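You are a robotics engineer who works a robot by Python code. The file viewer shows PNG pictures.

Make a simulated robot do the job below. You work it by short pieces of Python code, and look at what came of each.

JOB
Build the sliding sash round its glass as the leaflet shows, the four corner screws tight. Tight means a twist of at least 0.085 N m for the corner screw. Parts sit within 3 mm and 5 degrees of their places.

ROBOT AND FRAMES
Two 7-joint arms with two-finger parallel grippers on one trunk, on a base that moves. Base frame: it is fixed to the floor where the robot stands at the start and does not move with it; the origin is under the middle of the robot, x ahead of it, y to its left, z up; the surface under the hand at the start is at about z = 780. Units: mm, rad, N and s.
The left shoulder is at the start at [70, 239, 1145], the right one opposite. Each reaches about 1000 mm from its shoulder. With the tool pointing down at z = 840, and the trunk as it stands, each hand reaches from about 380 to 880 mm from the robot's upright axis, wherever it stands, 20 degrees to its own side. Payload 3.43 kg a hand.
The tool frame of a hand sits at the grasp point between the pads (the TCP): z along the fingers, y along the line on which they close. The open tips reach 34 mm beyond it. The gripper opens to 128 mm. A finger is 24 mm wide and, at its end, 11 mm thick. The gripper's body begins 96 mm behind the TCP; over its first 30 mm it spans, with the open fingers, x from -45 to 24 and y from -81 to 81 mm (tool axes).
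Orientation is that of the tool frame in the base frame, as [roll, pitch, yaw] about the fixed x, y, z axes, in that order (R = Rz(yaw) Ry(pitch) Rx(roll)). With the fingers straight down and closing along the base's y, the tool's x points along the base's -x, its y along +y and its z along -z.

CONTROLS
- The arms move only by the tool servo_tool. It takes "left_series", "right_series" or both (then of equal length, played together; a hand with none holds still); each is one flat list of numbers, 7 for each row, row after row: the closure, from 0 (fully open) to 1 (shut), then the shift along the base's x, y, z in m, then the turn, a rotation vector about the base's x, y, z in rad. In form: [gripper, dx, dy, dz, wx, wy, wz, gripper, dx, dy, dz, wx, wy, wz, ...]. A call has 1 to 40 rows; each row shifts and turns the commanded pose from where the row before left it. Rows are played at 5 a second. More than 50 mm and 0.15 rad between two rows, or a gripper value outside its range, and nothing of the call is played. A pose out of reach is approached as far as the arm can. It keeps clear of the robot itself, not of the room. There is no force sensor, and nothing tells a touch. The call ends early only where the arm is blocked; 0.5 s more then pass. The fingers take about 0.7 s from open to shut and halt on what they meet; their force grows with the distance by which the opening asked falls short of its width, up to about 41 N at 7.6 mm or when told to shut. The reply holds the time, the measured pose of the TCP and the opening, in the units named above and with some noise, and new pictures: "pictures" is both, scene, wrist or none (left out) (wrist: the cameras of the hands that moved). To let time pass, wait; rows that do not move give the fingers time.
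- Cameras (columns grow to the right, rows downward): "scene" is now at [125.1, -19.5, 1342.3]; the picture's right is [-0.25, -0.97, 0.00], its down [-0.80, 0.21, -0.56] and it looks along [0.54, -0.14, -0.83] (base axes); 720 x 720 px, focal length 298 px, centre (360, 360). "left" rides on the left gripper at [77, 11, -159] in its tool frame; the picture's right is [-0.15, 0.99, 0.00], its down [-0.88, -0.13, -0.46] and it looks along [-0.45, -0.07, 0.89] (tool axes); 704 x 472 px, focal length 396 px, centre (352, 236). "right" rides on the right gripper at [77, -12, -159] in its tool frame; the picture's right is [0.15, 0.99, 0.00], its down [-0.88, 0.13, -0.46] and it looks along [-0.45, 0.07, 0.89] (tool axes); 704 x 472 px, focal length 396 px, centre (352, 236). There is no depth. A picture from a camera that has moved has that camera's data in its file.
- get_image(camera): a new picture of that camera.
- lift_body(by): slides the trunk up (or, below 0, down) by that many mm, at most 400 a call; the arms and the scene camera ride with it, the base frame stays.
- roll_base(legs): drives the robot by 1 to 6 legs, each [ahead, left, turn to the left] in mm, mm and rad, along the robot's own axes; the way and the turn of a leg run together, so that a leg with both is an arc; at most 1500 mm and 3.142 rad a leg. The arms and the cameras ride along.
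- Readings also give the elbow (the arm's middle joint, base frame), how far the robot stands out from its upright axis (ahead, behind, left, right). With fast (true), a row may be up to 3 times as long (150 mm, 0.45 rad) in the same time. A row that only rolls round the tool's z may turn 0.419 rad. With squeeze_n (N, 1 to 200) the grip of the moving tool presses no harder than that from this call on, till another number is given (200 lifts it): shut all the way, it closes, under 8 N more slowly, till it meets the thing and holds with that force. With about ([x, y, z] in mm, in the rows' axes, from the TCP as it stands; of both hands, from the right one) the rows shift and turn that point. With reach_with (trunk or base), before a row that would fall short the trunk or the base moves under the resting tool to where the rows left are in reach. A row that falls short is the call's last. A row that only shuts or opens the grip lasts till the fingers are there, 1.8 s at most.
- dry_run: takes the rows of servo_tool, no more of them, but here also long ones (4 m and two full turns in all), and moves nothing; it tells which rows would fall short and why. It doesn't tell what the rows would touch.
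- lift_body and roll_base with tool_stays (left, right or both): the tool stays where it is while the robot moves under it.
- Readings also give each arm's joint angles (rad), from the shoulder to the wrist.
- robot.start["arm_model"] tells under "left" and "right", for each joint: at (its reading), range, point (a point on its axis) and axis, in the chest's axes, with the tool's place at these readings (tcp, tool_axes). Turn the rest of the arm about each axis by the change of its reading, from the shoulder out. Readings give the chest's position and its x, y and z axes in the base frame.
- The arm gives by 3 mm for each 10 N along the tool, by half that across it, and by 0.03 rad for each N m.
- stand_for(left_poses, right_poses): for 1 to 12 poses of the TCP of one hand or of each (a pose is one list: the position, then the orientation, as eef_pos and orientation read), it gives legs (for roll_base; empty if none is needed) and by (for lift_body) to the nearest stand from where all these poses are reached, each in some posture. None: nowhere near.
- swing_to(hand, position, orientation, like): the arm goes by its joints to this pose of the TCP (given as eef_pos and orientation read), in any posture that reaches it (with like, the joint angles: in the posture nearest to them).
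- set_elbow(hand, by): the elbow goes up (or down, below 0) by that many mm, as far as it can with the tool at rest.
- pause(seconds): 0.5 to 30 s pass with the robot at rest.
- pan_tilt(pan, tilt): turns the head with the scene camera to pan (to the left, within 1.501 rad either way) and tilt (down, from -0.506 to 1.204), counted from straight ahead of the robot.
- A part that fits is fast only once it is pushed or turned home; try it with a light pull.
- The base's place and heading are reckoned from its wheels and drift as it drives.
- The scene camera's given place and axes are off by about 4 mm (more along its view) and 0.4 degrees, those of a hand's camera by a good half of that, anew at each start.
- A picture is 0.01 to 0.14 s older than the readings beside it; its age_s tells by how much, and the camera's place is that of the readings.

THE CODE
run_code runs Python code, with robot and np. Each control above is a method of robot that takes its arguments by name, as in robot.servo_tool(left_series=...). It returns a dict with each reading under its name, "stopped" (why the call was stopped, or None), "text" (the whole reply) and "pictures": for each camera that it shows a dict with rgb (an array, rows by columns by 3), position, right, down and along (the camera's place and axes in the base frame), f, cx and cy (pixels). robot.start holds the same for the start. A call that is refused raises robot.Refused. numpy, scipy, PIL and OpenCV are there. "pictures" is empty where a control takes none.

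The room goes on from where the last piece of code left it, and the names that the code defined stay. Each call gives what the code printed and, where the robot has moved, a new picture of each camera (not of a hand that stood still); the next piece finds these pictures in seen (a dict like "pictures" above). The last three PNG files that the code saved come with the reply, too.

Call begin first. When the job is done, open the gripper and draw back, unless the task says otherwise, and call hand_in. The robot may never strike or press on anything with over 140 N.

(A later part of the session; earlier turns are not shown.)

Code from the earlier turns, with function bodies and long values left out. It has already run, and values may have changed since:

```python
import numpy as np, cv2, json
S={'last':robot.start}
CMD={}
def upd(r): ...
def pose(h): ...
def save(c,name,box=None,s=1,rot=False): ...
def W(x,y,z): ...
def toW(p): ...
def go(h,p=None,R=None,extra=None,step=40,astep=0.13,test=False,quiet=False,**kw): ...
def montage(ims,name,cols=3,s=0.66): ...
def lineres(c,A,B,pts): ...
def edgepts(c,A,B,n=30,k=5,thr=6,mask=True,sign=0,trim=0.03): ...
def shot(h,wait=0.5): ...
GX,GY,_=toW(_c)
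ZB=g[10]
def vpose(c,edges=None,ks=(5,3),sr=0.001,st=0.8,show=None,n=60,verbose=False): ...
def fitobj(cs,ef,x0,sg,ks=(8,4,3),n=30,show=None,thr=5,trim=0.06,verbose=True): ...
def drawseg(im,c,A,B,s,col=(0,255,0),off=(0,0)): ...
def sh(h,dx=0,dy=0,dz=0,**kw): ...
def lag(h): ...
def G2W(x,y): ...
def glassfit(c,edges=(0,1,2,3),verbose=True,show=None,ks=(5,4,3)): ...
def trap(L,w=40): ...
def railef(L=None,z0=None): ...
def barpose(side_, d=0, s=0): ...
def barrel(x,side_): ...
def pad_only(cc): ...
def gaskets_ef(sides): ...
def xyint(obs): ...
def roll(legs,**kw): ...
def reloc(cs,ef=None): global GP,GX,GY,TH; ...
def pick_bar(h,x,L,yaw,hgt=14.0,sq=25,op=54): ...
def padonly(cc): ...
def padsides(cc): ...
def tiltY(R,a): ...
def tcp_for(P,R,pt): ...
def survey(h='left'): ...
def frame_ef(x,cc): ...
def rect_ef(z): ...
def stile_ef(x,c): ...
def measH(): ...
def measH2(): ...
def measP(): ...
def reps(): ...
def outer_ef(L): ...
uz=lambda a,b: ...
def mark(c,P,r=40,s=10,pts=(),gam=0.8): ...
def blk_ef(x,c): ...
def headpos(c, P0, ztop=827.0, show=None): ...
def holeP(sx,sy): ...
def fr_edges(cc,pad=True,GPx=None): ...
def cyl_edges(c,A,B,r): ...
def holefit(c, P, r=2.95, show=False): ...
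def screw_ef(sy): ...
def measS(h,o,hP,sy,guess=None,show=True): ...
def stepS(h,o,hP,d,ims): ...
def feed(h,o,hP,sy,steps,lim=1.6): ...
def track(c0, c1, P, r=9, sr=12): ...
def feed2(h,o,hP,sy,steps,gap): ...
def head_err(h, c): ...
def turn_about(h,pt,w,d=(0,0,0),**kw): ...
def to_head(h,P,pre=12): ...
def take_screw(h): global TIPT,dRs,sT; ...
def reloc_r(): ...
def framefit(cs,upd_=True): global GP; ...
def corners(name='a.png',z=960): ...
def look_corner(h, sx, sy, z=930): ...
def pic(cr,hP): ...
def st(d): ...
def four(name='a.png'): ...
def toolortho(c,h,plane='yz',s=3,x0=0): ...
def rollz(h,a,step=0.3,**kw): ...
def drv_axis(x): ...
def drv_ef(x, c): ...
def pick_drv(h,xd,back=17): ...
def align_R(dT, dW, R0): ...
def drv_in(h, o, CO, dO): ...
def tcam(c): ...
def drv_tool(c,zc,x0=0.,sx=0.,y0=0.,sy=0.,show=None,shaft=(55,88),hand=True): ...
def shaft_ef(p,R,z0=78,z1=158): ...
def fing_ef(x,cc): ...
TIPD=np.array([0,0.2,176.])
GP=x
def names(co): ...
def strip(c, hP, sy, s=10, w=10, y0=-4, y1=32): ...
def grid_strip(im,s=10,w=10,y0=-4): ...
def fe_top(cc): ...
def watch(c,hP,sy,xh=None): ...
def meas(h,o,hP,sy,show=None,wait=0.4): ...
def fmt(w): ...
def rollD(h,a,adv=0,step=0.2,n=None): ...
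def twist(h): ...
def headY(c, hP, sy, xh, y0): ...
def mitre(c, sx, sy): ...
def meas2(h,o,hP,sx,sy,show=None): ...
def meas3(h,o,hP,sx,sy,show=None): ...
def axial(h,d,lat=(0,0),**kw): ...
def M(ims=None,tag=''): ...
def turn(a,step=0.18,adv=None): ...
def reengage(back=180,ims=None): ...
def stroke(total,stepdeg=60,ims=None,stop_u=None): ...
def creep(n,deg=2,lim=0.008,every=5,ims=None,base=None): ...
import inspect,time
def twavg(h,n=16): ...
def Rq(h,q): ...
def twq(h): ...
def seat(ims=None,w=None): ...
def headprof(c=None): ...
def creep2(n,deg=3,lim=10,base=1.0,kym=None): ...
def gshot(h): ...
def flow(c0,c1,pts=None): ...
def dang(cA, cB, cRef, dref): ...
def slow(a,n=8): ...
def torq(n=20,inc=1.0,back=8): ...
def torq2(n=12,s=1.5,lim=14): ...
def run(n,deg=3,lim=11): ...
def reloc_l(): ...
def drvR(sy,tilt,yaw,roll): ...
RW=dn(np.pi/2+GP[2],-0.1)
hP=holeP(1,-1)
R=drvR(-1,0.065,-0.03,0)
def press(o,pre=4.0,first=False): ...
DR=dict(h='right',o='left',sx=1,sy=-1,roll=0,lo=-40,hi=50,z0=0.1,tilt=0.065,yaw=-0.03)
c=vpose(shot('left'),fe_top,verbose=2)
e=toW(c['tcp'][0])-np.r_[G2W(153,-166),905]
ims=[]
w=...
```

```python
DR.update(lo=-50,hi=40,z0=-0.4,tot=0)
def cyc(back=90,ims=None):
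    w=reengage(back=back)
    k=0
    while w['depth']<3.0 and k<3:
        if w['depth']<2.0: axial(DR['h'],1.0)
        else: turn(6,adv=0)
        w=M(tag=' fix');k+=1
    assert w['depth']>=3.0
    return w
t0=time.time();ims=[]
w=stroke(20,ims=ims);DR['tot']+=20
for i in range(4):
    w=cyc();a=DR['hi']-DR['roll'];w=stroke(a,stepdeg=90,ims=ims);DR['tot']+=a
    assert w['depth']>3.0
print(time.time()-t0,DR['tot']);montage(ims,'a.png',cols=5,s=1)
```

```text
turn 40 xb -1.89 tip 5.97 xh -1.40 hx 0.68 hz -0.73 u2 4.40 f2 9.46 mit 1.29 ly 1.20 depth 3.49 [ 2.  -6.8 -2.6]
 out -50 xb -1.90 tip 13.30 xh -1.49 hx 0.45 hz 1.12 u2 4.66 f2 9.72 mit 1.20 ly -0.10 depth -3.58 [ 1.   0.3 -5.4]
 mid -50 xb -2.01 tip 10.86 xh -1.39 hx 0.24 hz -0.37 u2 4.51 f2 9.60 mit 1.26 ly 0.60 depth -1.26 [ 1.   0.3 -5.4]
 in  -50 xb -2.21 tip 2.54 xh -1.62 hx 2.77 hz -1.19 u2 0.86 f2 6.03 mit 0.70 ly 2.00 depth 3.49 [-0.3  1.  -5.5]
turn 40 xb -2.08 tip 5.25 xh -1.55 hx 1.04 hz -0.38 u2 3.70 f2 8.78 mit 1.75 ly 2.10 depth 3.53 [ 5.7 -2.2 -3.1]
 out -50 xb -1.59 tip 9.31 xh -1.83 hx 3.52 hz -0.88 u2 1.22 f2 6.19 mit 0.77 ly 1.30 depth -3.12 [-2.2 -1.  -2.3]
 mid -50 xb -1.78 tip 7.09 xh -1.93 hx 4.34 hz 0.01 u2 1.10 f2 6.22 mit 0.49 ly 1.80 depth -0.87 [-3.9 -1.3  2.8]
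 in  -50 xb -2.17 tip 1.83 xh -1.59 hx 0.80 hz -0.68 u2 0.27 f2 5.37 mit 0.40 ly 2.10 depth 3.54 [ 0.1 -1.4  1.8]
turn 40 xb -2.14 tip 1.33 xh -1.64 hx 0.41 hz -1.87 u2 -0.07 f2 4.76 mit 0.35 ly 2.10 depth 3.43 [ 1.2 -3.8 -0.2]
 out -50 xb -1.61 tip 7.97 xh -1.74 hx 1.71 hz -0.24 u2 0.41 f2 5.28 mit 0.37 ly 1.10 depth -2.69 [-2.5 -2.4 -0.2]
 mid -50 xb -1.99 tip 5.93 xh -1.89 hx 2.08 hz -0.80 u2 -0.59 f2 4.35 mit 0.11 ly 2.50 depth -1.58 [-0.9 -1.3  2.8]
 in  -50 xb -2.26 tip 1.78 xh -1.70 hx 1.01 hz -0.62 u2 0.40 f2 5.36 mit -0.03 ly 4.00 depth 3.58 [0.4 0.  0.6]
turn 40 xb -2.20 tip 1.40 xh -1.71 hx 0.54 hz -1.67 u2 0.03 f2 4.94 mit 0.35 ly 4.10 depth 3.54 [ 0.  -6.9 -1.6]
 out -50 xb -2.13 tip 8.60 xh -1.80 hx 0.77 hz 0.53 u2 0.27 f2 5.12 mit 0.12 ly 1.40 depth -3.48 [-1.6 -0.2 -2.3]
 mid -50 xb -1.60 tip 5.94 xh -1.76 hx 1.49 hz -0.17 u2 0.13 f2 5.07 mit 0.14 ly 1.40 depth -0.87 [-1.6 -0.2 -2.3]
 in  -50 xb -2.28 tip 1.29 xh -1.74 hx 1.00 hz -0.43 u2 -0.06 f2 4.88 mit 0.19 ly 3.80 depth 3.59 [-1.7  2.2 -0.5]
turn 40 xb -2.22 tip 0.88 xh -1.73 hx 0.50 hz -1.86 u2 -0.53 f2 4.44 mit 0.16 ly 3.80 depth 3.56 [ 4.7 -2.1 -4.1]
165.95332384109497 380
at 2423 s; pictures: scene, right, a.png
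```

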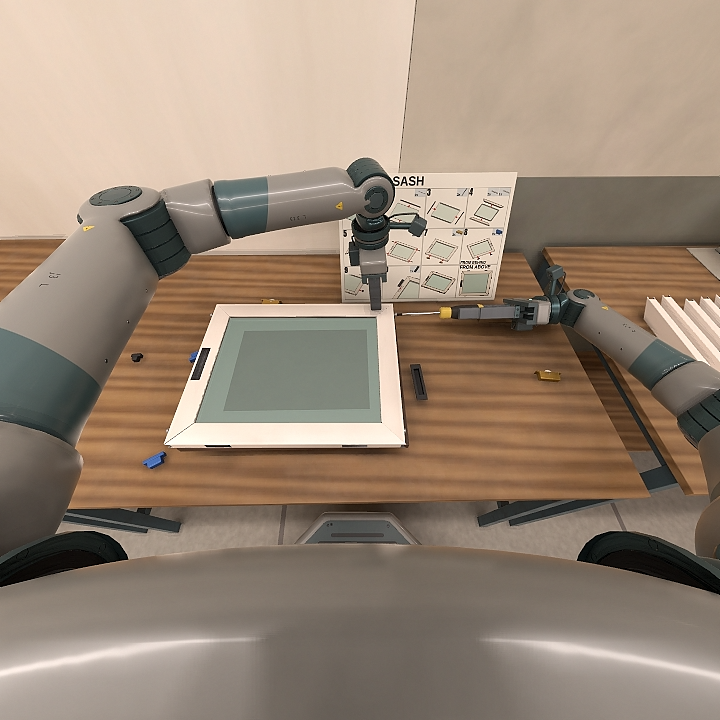

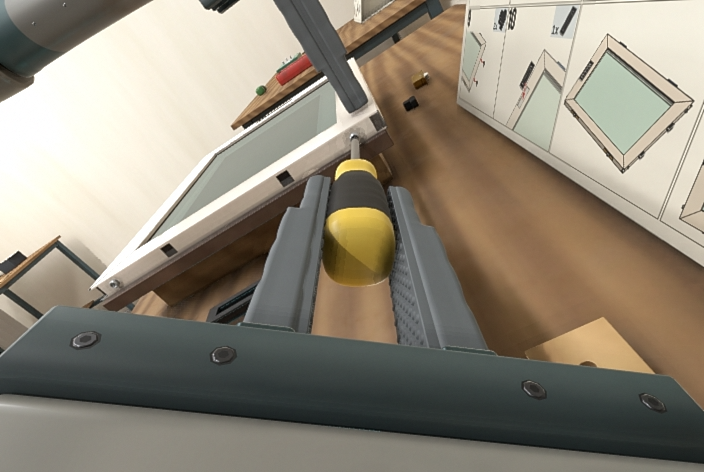

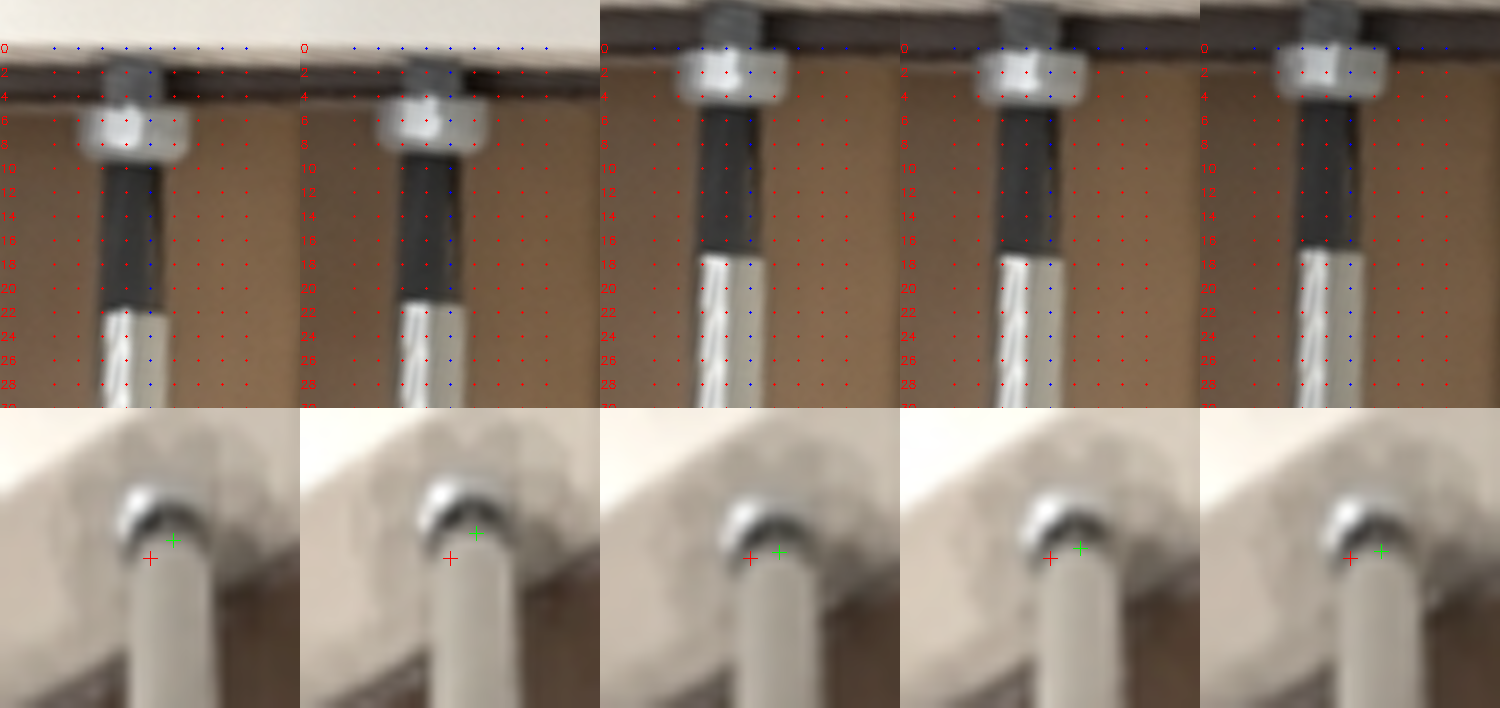

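```python
c0=shot('left');c=vpose(c0,fe_top,verbose=2,show='a.png');print(lag('left'),toW(pose('left')[0]),GP)
```

```text
vis tcp [ 594.48 -174.91  894.05] cmd [ 593.9 -175.6  889.5] d [0.   0.86 0.05] [ 0.1  0.  -0.9] [(0, 27, 0.25)]
[ 0.6 -0.2  4.5] [ 594.4784 -175.7739  894.    ] [441.3728 -12.2995  -0.0002]
at 2427 s; pictures: scene, a.png
```

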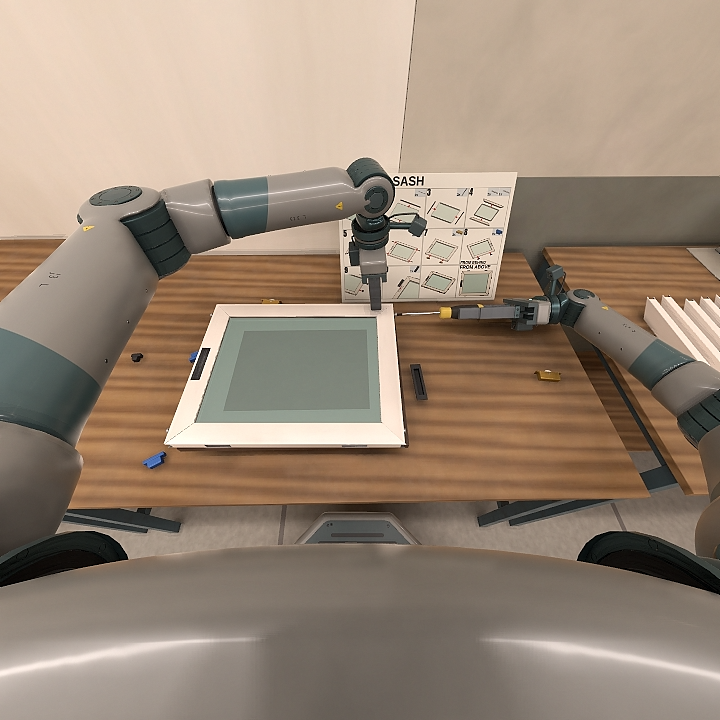

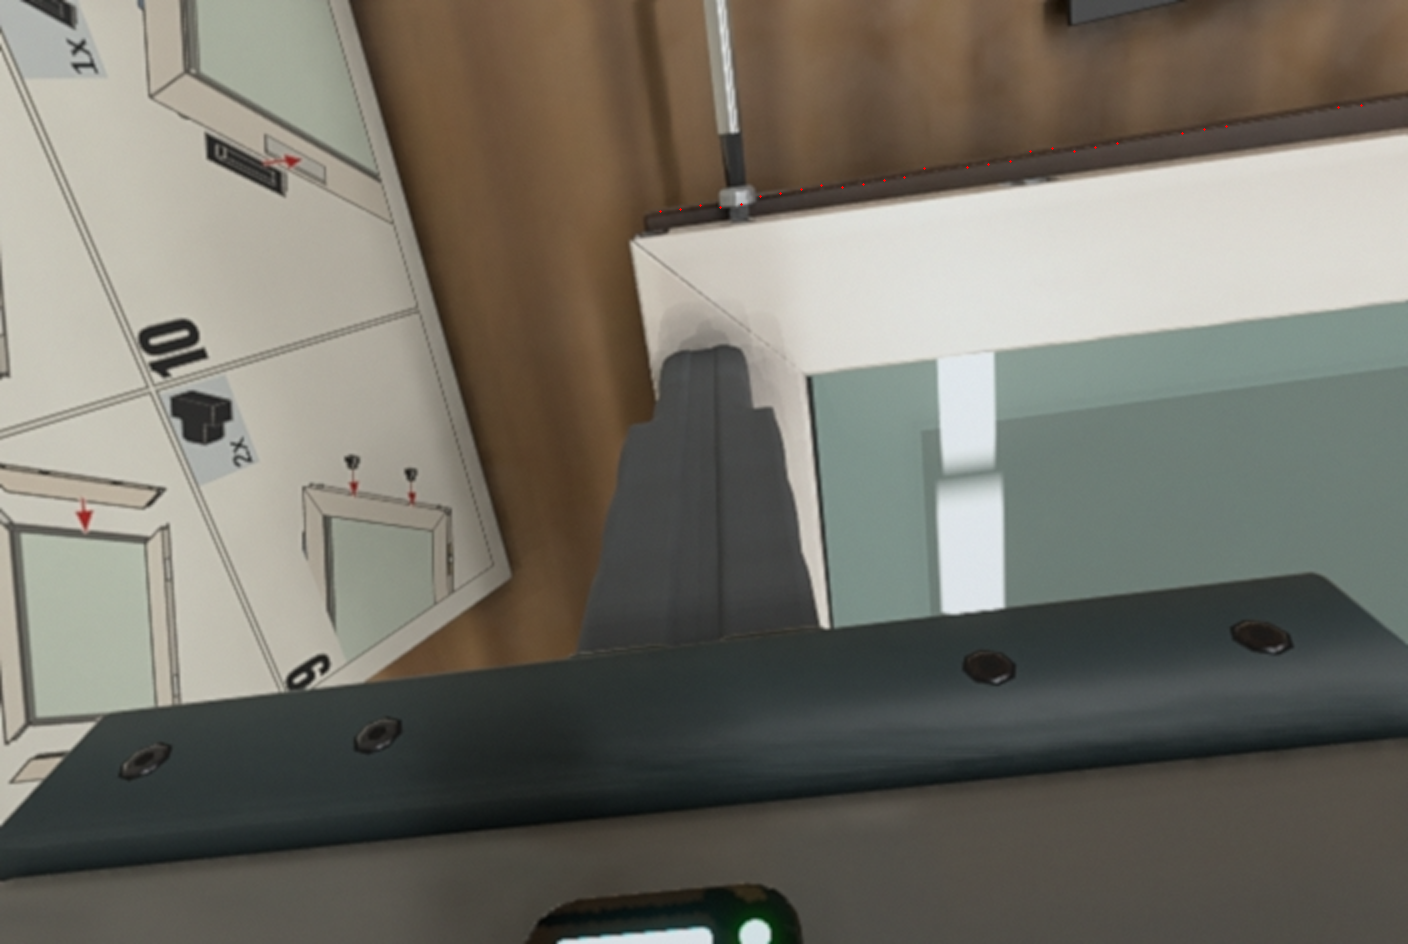

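```python
GP=GP+[0,4,0]
def follow(o):
    global GP
    c=vpose(shot(o,0),fe_top,ks=(6,4,3),st=2.0)
    ok=[r for r in c['res'] if r[0] in (8,9,10,11) and r[1]>=15]
    if ok: GP=GP-[0,c['d'][1],0]
    return c
for i in range(2): c=follow('left');print(c['d'].round(2),c['res'],GP)
w=M()
_meas0=meas
def meas(h,o,hP,sy,show=None,wait=0.5):
    global GP
    co_=vpose(shot(o,wait),fe_top,ks=(6,4,3),st=1.2)
    ch=vpose(shot(h,0),fr_edges,sr=0.002,st=1.5)
    w=watch(co_,hP,sy);T=ch['tcp'][0]+ch['tcp'][1]@TIPD;t=toW(T)-hP
    w['hx']=round(t[0]+GP[2]*t[1],2);w['hy']=round(sy*t[1],2);w['hz']=round(t[2],2)
    if show is not None:
        P=W(*hP)+W(w.get('xh',0),sy*w.get('face',9),0)
        show.append(np.vstack([grid_strip(strip(co_,hP,sy,s=12,w=12.5,y1=30),s=12,w=12.5),mark(ch,P,r=15,s=10,pts=[(T,(0,255,0)),(P,(255,0,0))])]))
    DR['dy']=co_['d'][1];DR['ok']=any(r[0] in (8,9,10,11) and r[1]>=15 for r in co_['res'])
    return w,ch,co_
def M(ims=None,tag='',quiet=False):
    global GP
    w=meas3(DR['h'],DR['o'],holeP(DR['sx'],DR['sy']),DR['sx'],DR['sy'],ims)
    assert DR['ok'],'lost frame'
    GP=GP-[0,0.6*DR['dy'],0];w['gy']=GP[1]-GY
    if 'tip' in w and 'f2' in w: w['depth']=w['f2']-w['tip']
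    if not quiet: print(tag,DR['roll'],fmt(w),round(twist(DR['h'])[2]*1000,1))
    return w
ims=[];w=M(ims);montage(ims,'a.png',cols=1,s=1)
```

```text
[-0.   -0.61  2.53 -0.   -0.    0.  ] [(0, 29, 0.06), (8, 35, 0.13)] [441.3728  -7.6875  -0.0002]
[-0.   -1.27  6.21 -0.   -0.    0.  ] [(0, 25, -0.05), (8, 36, 0.22)] [441.3728  -6.4222  -0.0002]
 40 xb -2.12 tip 7.57 xh -1.70 hx 1.08 hz -0.06 u2 5.99 f2 10.94 mit -1.07 ly 3.80 depth 3.37 [ 4.7 -2.1 -4.1]
 40 xb -2.04 tip 7.95 xh -1.60 hx 1.25 hz 0.12 u2 6.15 f2 11.18 mit -0.65 ly 3.80 gy 10.97 depth 3.23 -4.1
at 2433 s; pictures: scene, a.png
```

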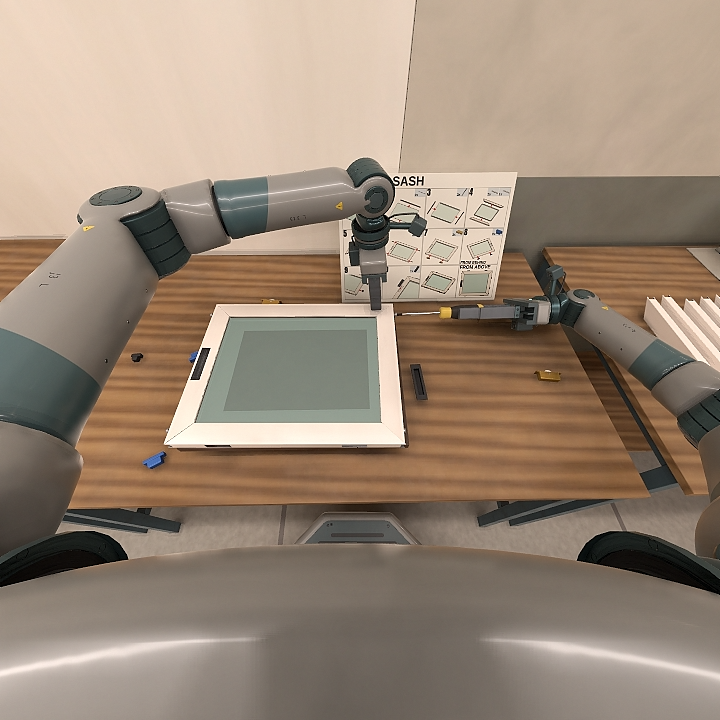

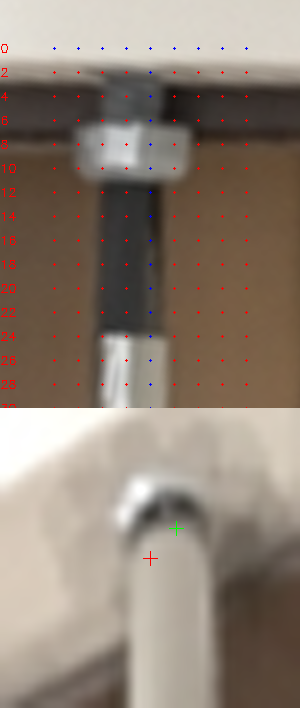

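```python
c0=shot('left',0);c=vpose(c0,fe_top,ks=(6,4,3),st=1.2,verbose=2)
im=cv2.resize(c0['rgb'],None,fx=3,fy=3,interpolation=cv2.INTER_CUBIC)
for e in fr_edges(c0,pad=False):
    if e is not None: drawseg(im,c0,e[0],e[1],3)
for e in fe_top(c):
    if e is not None:
        for q in edgepts(c,e[0],e[1],n=60,k=4,thr=4): cv2.circle(im,(int(q[0]*3),int(q[1]*3)),2,(255,0,0),-1)
save(im[100:800,800:2112],'a.png')
save(shot('right',0),'b.png',box=(60,20,460,340),s=3)
```

```text
vis tcp [ 594.48 -174.63  895.49] cmd [ 593.9 -175.6  889.5] d [0.   1.15 1.49] [-0.  -0.7  3.8] [(0, 30, 0.03), (8, 36, 0.17)]
at 2438 s; pictures: a.png, b.png
```

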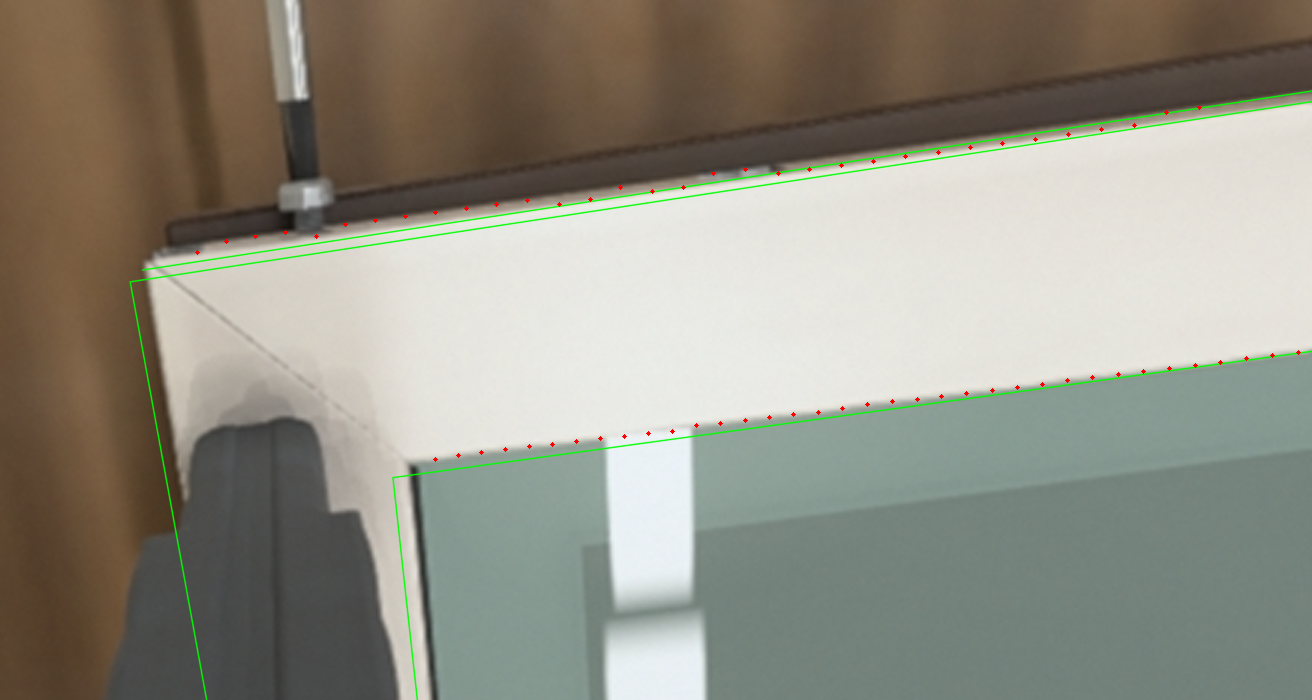

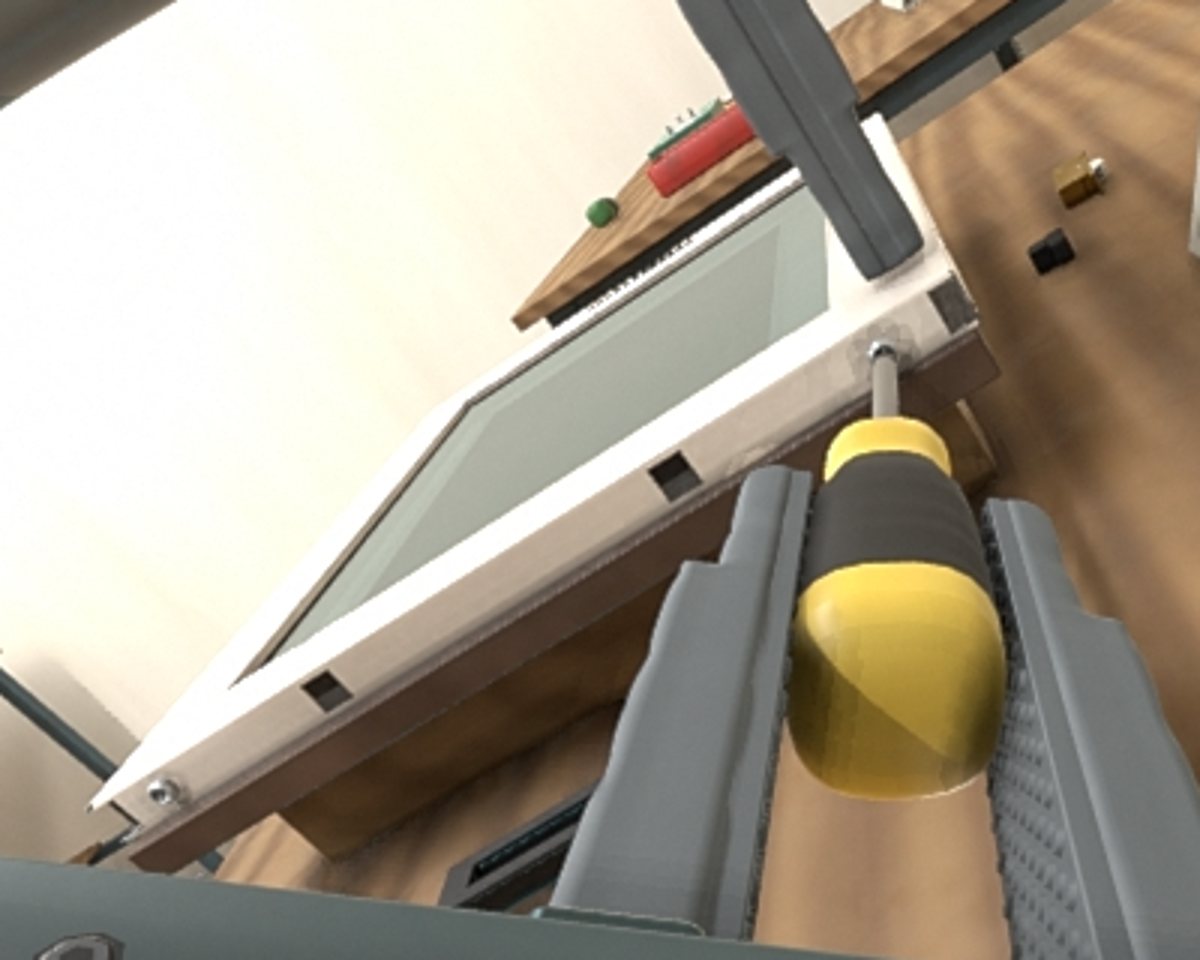

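```python
def ffit(c,sx,sy,ks=(8,4,3)):
    global GP
    ei=8 if sy<0 else 10;er=(1,9) if sx>0 else (3,11)
    def ef(x,cc):
        E=fr_edges(cc,pad=False,GPx=x);return [E[ei]]
    x=fitobj([c],ef,GP,[0.01,4,.02],ks=ks,n=70,verbose=False,trim=0.02);e=ef(x,c)[0]
    p=edgepts(c,e[0],e[1],n=70,k=3,thr=5);ok=len(p)>=15 and np.median(abs(lineres(c,e[0],e[1],p)))<0.5
    if ok: GP=x
    return ok
def meas(h,o,hP,sy,show=None,wait=0.5):
    co_=shot(o,wait);DR['ok']=ffit(co_,DR['sx'],sy);hP[:]=holeP(DR['sx'],sy)
    ch=vpose(shot(h,0),fr_edges,sr=0.002,st=1.5)
    w=watch(co_,hP,sy);T=ch['tcp'][0]+ch['tcp'][1]@TIPD;t=toW(T)-hP
    w['hx']=round(t[0]+GP[2]*t[1],2);w['hy']=round(sy*t[1],2);w['hz']=round(t[2],2)
    if show is not None:
        P=W(*hP)+W(w.get('xh',0),sy*w.get('face',9),0)
        show.append(np.vstack([grid_strip(strip(co_,hP,sy,s=12,w=12.5,y1=30),s=12,w=12.5),mark(ch,P,r=15,s=10,pts=[(T,(0,255,0)),(P,(255,0,0))])]))
    return w,ch,co_
def M(ims=None,tag='',quiet=False):
    w=meas3(DR['h'],DR['o'],holeP(DR['sx'],DR['sy']),DR['sx'],DR['sy'],ims)
    assert DR['ok'],'lost frame'
    w['gy']=GP[1]-GY;w['yaw']=GP[2]*1000
    if 'tip' in w and 'f2' in w: w['depth']=w['f2']-w['tip']
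    if not quiet: print(tag,DR['roll'],fmt(w),round(twist(DR['h'])[2]*1000,1))
    return w
GP[0]-=1.5
ims=[];w=M(ims);axial('right',-9,step=4);w=M(ims);upd(robot.pause(seconds=10));w=M(ims);montage(ims,'a.png',cols=3,s=1)
```

```text
40 xb 2.97 tip 5.14 xh 3.01 hx 1.77 hz -0.25 u2 3.79 f2 8.67 mit -0.10 ly 3.80 gy 10.70 yaw -16.26 depth 3.53 -4.1
 40 xb 5.14 tip 12.93 xh 3.52 hx 3.25 hz -0.61 u2 3.78 f2 8.80 mit -0.17 ly 2.70 gy 11.09 yaw -18.90 depth -4.13 -3.7
 40 xb 5.46 tip 12.86 xh 3.77 hx 3.69 hz -0.72 u2 3.76 f2 8.70 mit -0.10 ly 2.70 gy 11.22 yaw -20.27 depth -4.16 -3.7
at 2456 s; pictures: scene, right, a.png
```

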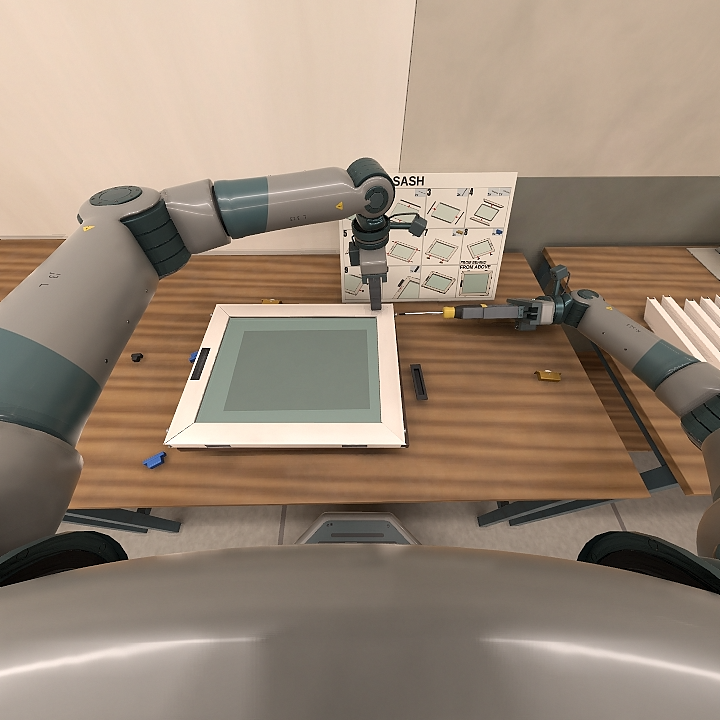

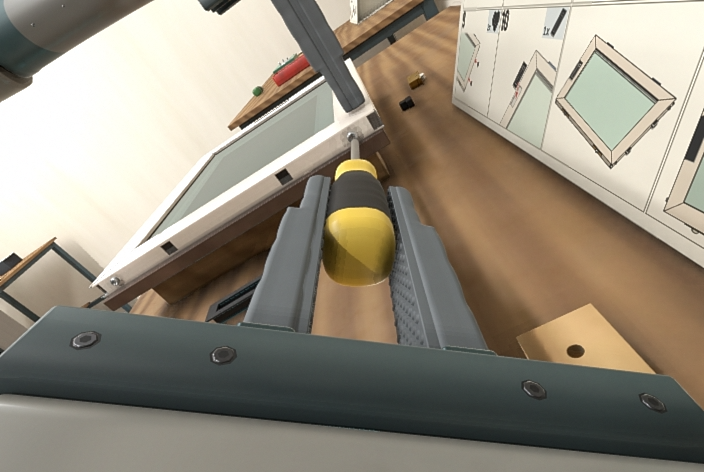

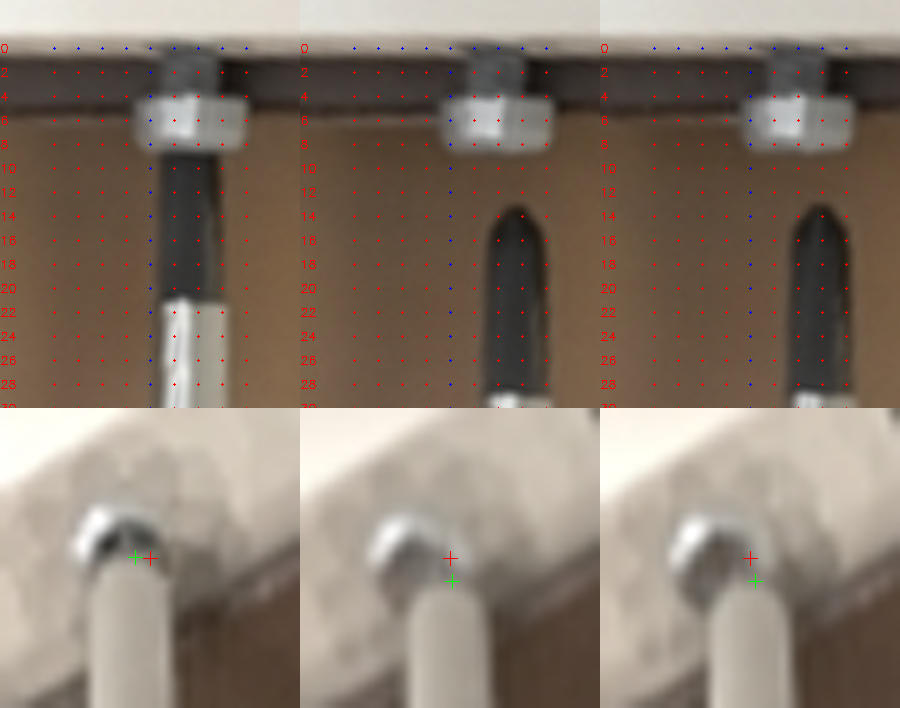

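```python
def obs(tag):
    c=shot('left',0);ok=ffit(c,1,-1);print(tag,S['last']['t'],ok,(GP-[GX,GY,0]).round(4),G2W(141,-210).round(2),toW(pose('left')[0]).round(1));return c
ca=obs('press')
for i in range(2): upd(robot.pause(seconds=8));cb=obs('press')
sh('left',0,0,12,quiet=True);upd(robot.pause(seconds=1));cc=obs('free')
for i in range(2): upd(robot.pause(seconds=8));cd=obs('free')
def dif(a,b): return np.clip(128+4*(a['rgb'].astype(int)-b['rgb']),0,255).astype(np.uint8)
save(np.vstack([dif(ca,cb)[:330],dif(cc,cd)[:330]]),'a.png',s=1.5)
```

```text
press 2455.8 True [ 1.5647 11.0759 -0.0194] [ 576.77 -219.05] [ 594.4 -175.8  894. ]
press 2468.2 True [ 1.5647 11.3537 -0.0206] [ 576.52 -218.93] [ 594.4 -175.9  894. ]
press 2476.5 True [ 1.5647 11.222  -0.0212] [ 576.4  -219.14] [ 594.3 -175.9  894. ]
free 2478.6 True [ 1.5647 12.1507 -0.0208] [ 576.47 -218.16] [ 594.3 -175.8  901.6]
free 2486.8 True [ 1.5647 11.9268 -0.0252] [ 575.54 -218.98] [ 594.3 -175.9  901.5]
free 2495.0 True [ 1.5647 13.0757 -0.0288] [ 574.77 -218.32] [ 594.3 -175.9  901.5]
at 2495 s; pictures: scene, left, a.png
```

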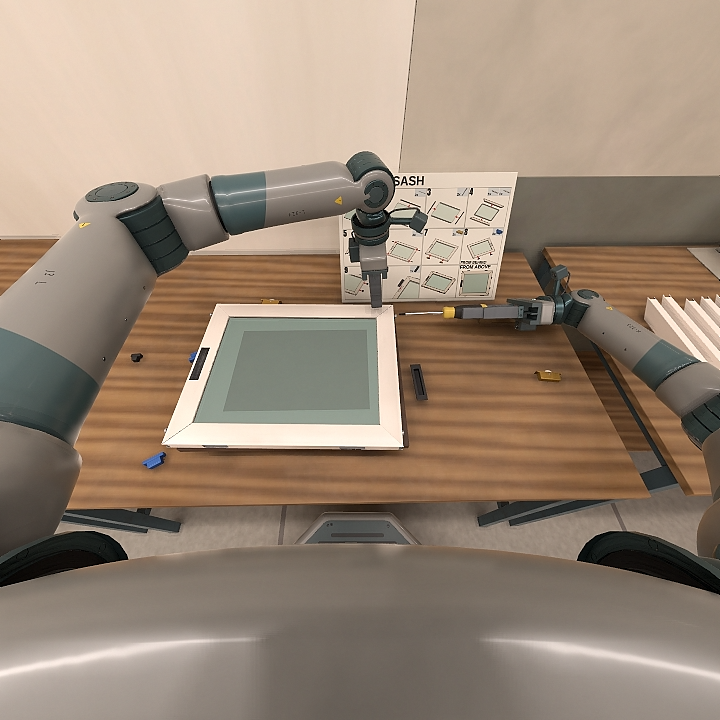

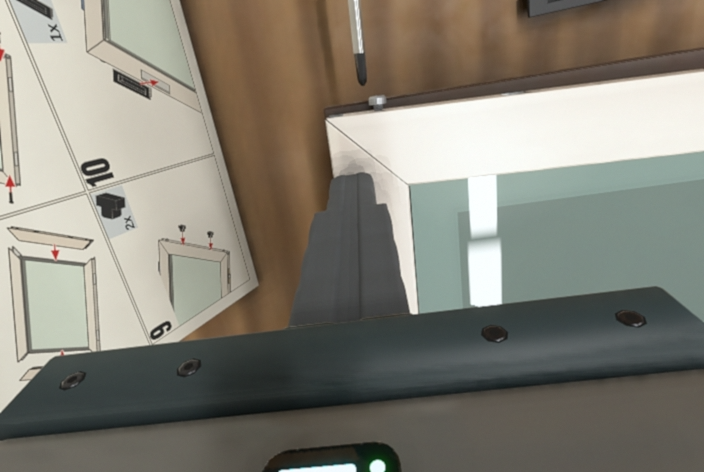

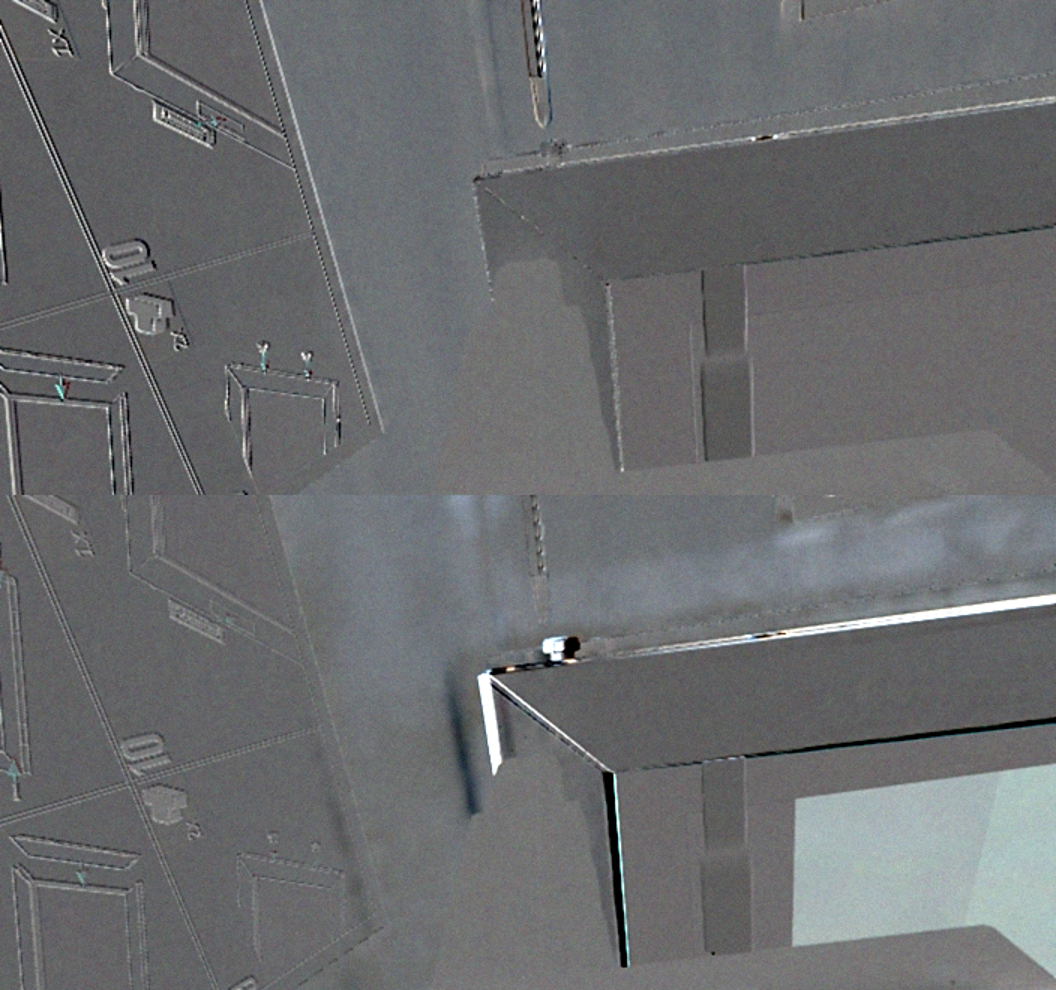

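```python
w=M();GP[0]+=w['xh']+1.5
tgt=G2W(153,-166);e=toW(pose('left')[0])[:2]-tgt;print(e)
sh('left',-e[0],-e[1],0,quiet=True)
press('left',pre=5,first=True)
w=M();GP[0]+=w['xh']+1.5;w=M()
turn(-90,step=0.3,adv=0);w=M()
axial('right',0.01,lat=(w['xh']-w['xb'],0));ims=[];w=M(ims);montage(ims,'a.png',cols=1,s=1)
```

```text
40 xb 8.05 tip 12.64 xh 1.36 hx 8.79 hz -0.83 u2 2.52 f2 7.56 mit 0.38 ly 2.80 gy 13.20 yaw -31.26 depth -5.08 -3.7
[ 3.8364 -0.9899]
press off [ 0.6 -1.5 -0.6] z [np.float64(896.1), np.float64(893.0)] lag [-0.2 -0.4  4.1]
 40 xb 5.02 tip 12.32 xh -2.10 hx 8.59 hz -0.90 u2 2.13 f2 7.46 mit 0.55 ly 2.60 gy 12.51 yaw -31.43 depth -4.86 -3.7
 40 xb 6.35 tip 12.32 xh -0.71 hx 8.60 hz -0.72 u2 2.27 f2 7.36 mit 0.65 ly 2.70 gy 12.69 yaw -31.16 depth -4.96 -3.7
 -50 xb 5.08 tip 13.16 xh -1.00 hx 7.59 hz 0.01 u2 2.69 f2 7.65 mit 0.48 ly 3.60 gy 12.81 yaw -30.04 depth -5.51 0.6
 -50 xb -0.63 tip 12.74 xh -0.98 hx 1.94 hz 0.70 u2 2.49 f2 7.47 mit 0.38 ly 2.40 gy 12.71 yaw -30.46 depth -5.27 -2.5
at 2509 s; pictures: scene, right, left, a.png
```

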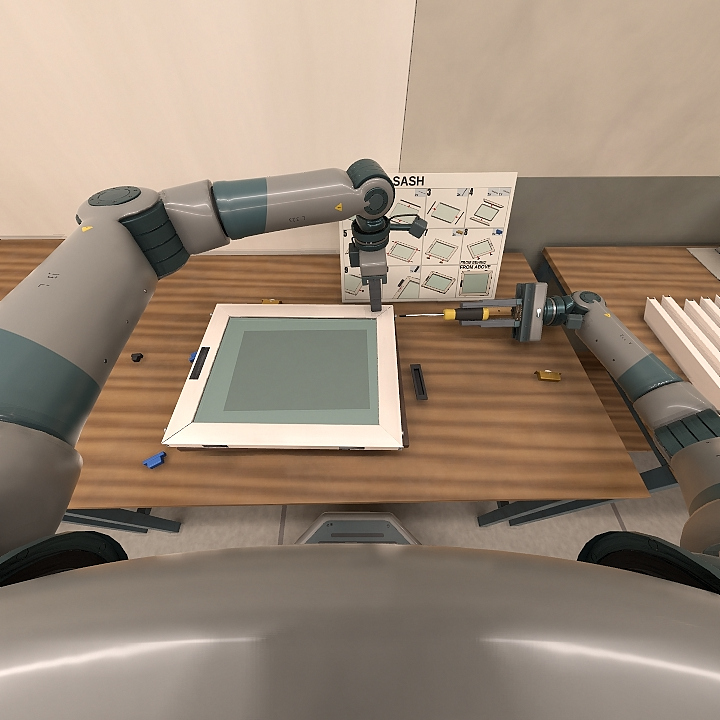

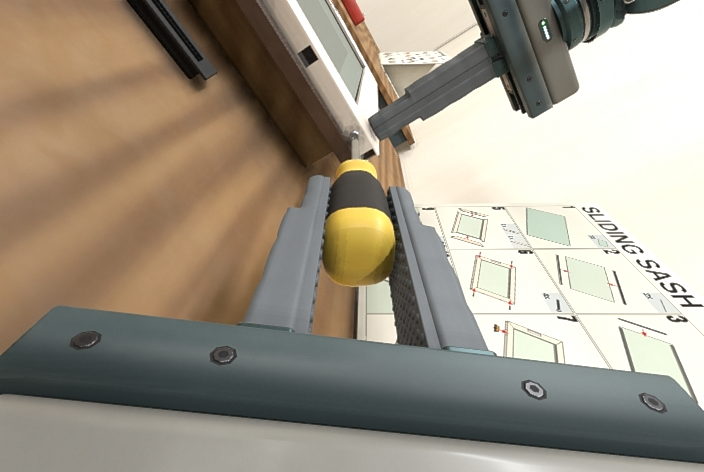

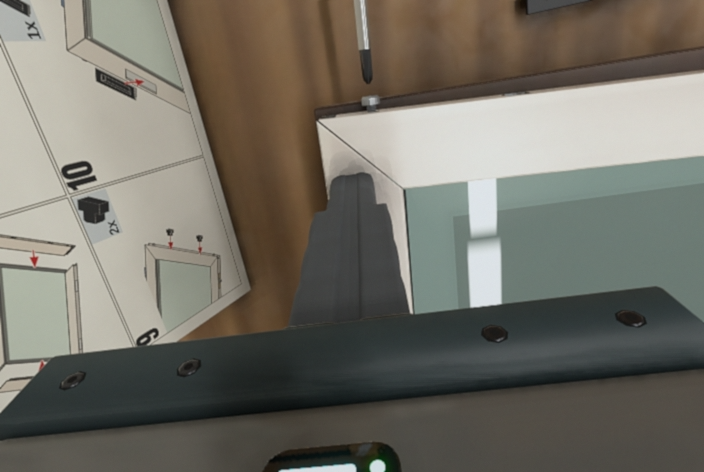

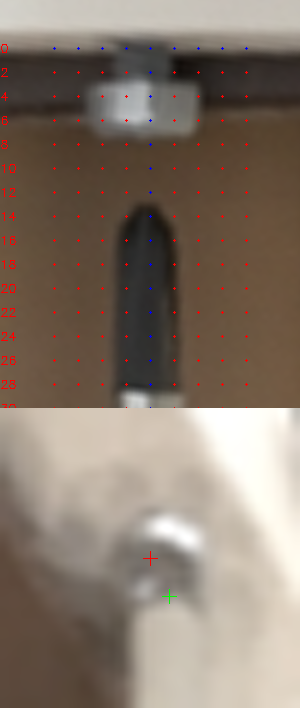

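```python
PRE=1.0
def reengage(back=180,ims=None):
    h=DR['h'];axial(h,-7,step=4);turn(-back,step=0.3,adv=0)
    w=M(tag=' out',quiet=True);assert w['depth']<0.5
    return seat(ims,w)
def seat(ims=None,w=None):
    h=DR['h']
    if w is None: w=M(quiet=True)
    for i in range(3):
        ex,ez=w['xh']-w['xb'],DR['z0']+0.05*(3-w['depth'])-w['hz']
        assert abs(ex)<4.5 and abs(ez)<4,(ex,ez)
        if max(abs(ex),abs(ez))<0.9 and w['depth']>-3.5: break
        axial(h,max(-w['depth']-1.0,0.01),lat=(0.7*ex,0.7*ez));w=M(tag=' mid',quiet=True)
    axial(h,3.4-w['depth']+PRE,lat=(0.5*(w['xh']-w['xb']),0),step=2);w=M(ims,tag=' in ')
    k=0
    while w['depth']<3.1 and k<4:
        if w['depth']<2.2 or k%2==0: axial(h,0.8)
        else: turn(6,adv=0)
        w=M(tag=' fix');k+=1
    assert w['depth']>=3.1
    return w
def drive(n,ims=None,until=4.7,back=90):
    for i in range(n):
        if DR['roll']>DR['hi']-1: w=reengage(back)
        a=DR['hi']-DR['roll'];w=stroke(a,stepdeg=90,ims=ims);DR['tot']+=a
        assert w['depth']>2.9
        if w['f2']<until: break
    return w
t0=time.time();ims=[]
w=seat();w=drive(8,ims)
print(time.time()-t0,DR['tot']);montage(ims,'a.png',cols=4,s=1)
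```

```text
in  -50 xb -0.58 tip 3.93 xh -0.52 hx 1.71 hz -0.05 u2 2.54 f2 7.64 mit 0.40 ly 2.70 gy 13.22 yaw -33.14 depth 3.71 -2.6
turn 40 xb -0.72 tip 3.69 xh -0.90 hx 1.40 hz -0.43 u2 2.45 f2 7.33 mit 0.33 ly 2.70 gy 13.15 yaw -31.77 depth 3.64 -2.8
 in  -50 xb -0.42 tip 3.56 xh -0.76 hx 1.49 hz 0.12 u2 2.24 f2 7.18 mit 0.40 ly 3.50 gy 13.30 yaw -33.45 depth 3.62 -1.5
turn 40 xb -0.63 tip 3.78 xh -1.18 hx 1.33 hz -0.04 u2 2.75 f2 7.47 mit -0.08 ly 3.60 gy 13.74 yaw -32.31 depth 3.69 -3.6
 in  -50 xb -0.63 tip 3.62 xh -1.17 hx 1.19 hz 0.25 u2 2.43 f2 7.40 mit 0.03 ly 4.50 gy 13.69 yaw -32.61 depth 3.78 -1.2
turn 40 xb -0.36 tip 3.19 xh -1.02 hx 1.47 hz -0.32 u2 2.18 f2 7.12 mit 0.04 ly 4.50 gy 13.69 yaw -33.26 depth 3.93 -4.7
 in  -50 xb -0.59 tip 3.37 xh -1.26 hx 0.95 hz 0.37 u2 2.17 f2 7.32 mit 0.01 ly 3.40 gy 13.82 yaw -32.61 depth 3.95 -2.4
turn 40 xb -0.45 tip 3.72 xh -1.18 hx 1.28 hz -0.19 u2 1.75 f2 7.25 mit 0.04 ly 4.10 gy 13.83 yaw -32.45 depth 3.53 -2.1
 in  -50 xb -0.46 tip 3.02 xh -1.24 hx 1.14 hz 0.27 u2 1.57 f2 7.24 mit -0.06 ly 5.00 gy 14.02 yaw -33.30 depth 4.22 -8.3
turn 40 xb -0.64 tip 2.30 xh -1.02 hx 1.13 hz -0.20 u2 1.25 f2 6.50 mit 0.22 ly 5.00 gy 13.36 yaw -31.89 depth 4.20 -2.8
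 in  -50 xb -0.22 tip 2.62 xh -1.11 hx 1.96 hz -0.11 u2 1.47 f2 6.86 mit -0.01 ly 6.20 gy 13.99 yaw -33.21 depth 4.24 -0.7
turn 40 xb 0.00 tip 2.19 xh -0.93 hx 1.39 hz -0.36 u2 1.34 f2 5.90 mit 0.00 ly 4.80 gy 14.01 yaw -34.20 depth 3.71 -7.2
 in  -50 xb -0.26 tip 2.41 xh -0.97 hx 1.55 hz 0.21 u2 1.35 f2 6.25 mit -0.05 ly 6.10 gy 14.38 yaw -33.93 depth 3.84 -3.4
turn 40 xb -0.11 tip 1.29 xh -0.96 hx 1.33 hz -0.31 u2 1.18 f2 5.25 mit 0.25 ly 5.60 gy 13.88 yaw -34.60 depth 3.96 -5.2
 in  -50 xb -0.12 tip 1.84 xh -1.16 hx 1.38 hz 0.29 u2 1.34 f2 5.75 mit -0.01 ly 6.20 gy 14.47 yaw -34.70 depth 3.91 -4.4
turn 40 xb -0.22 tip 1.53 xh -1.26 hx 1.23 hz -0.49 u2 1.30 f2 7.59 mit -0.10 ly 7.00 gy 14.46 yaw -33.79 depth 6.06 -6.6
322.14350032806396 1100
at 2586 s; pictures: scene, right, a.png
```

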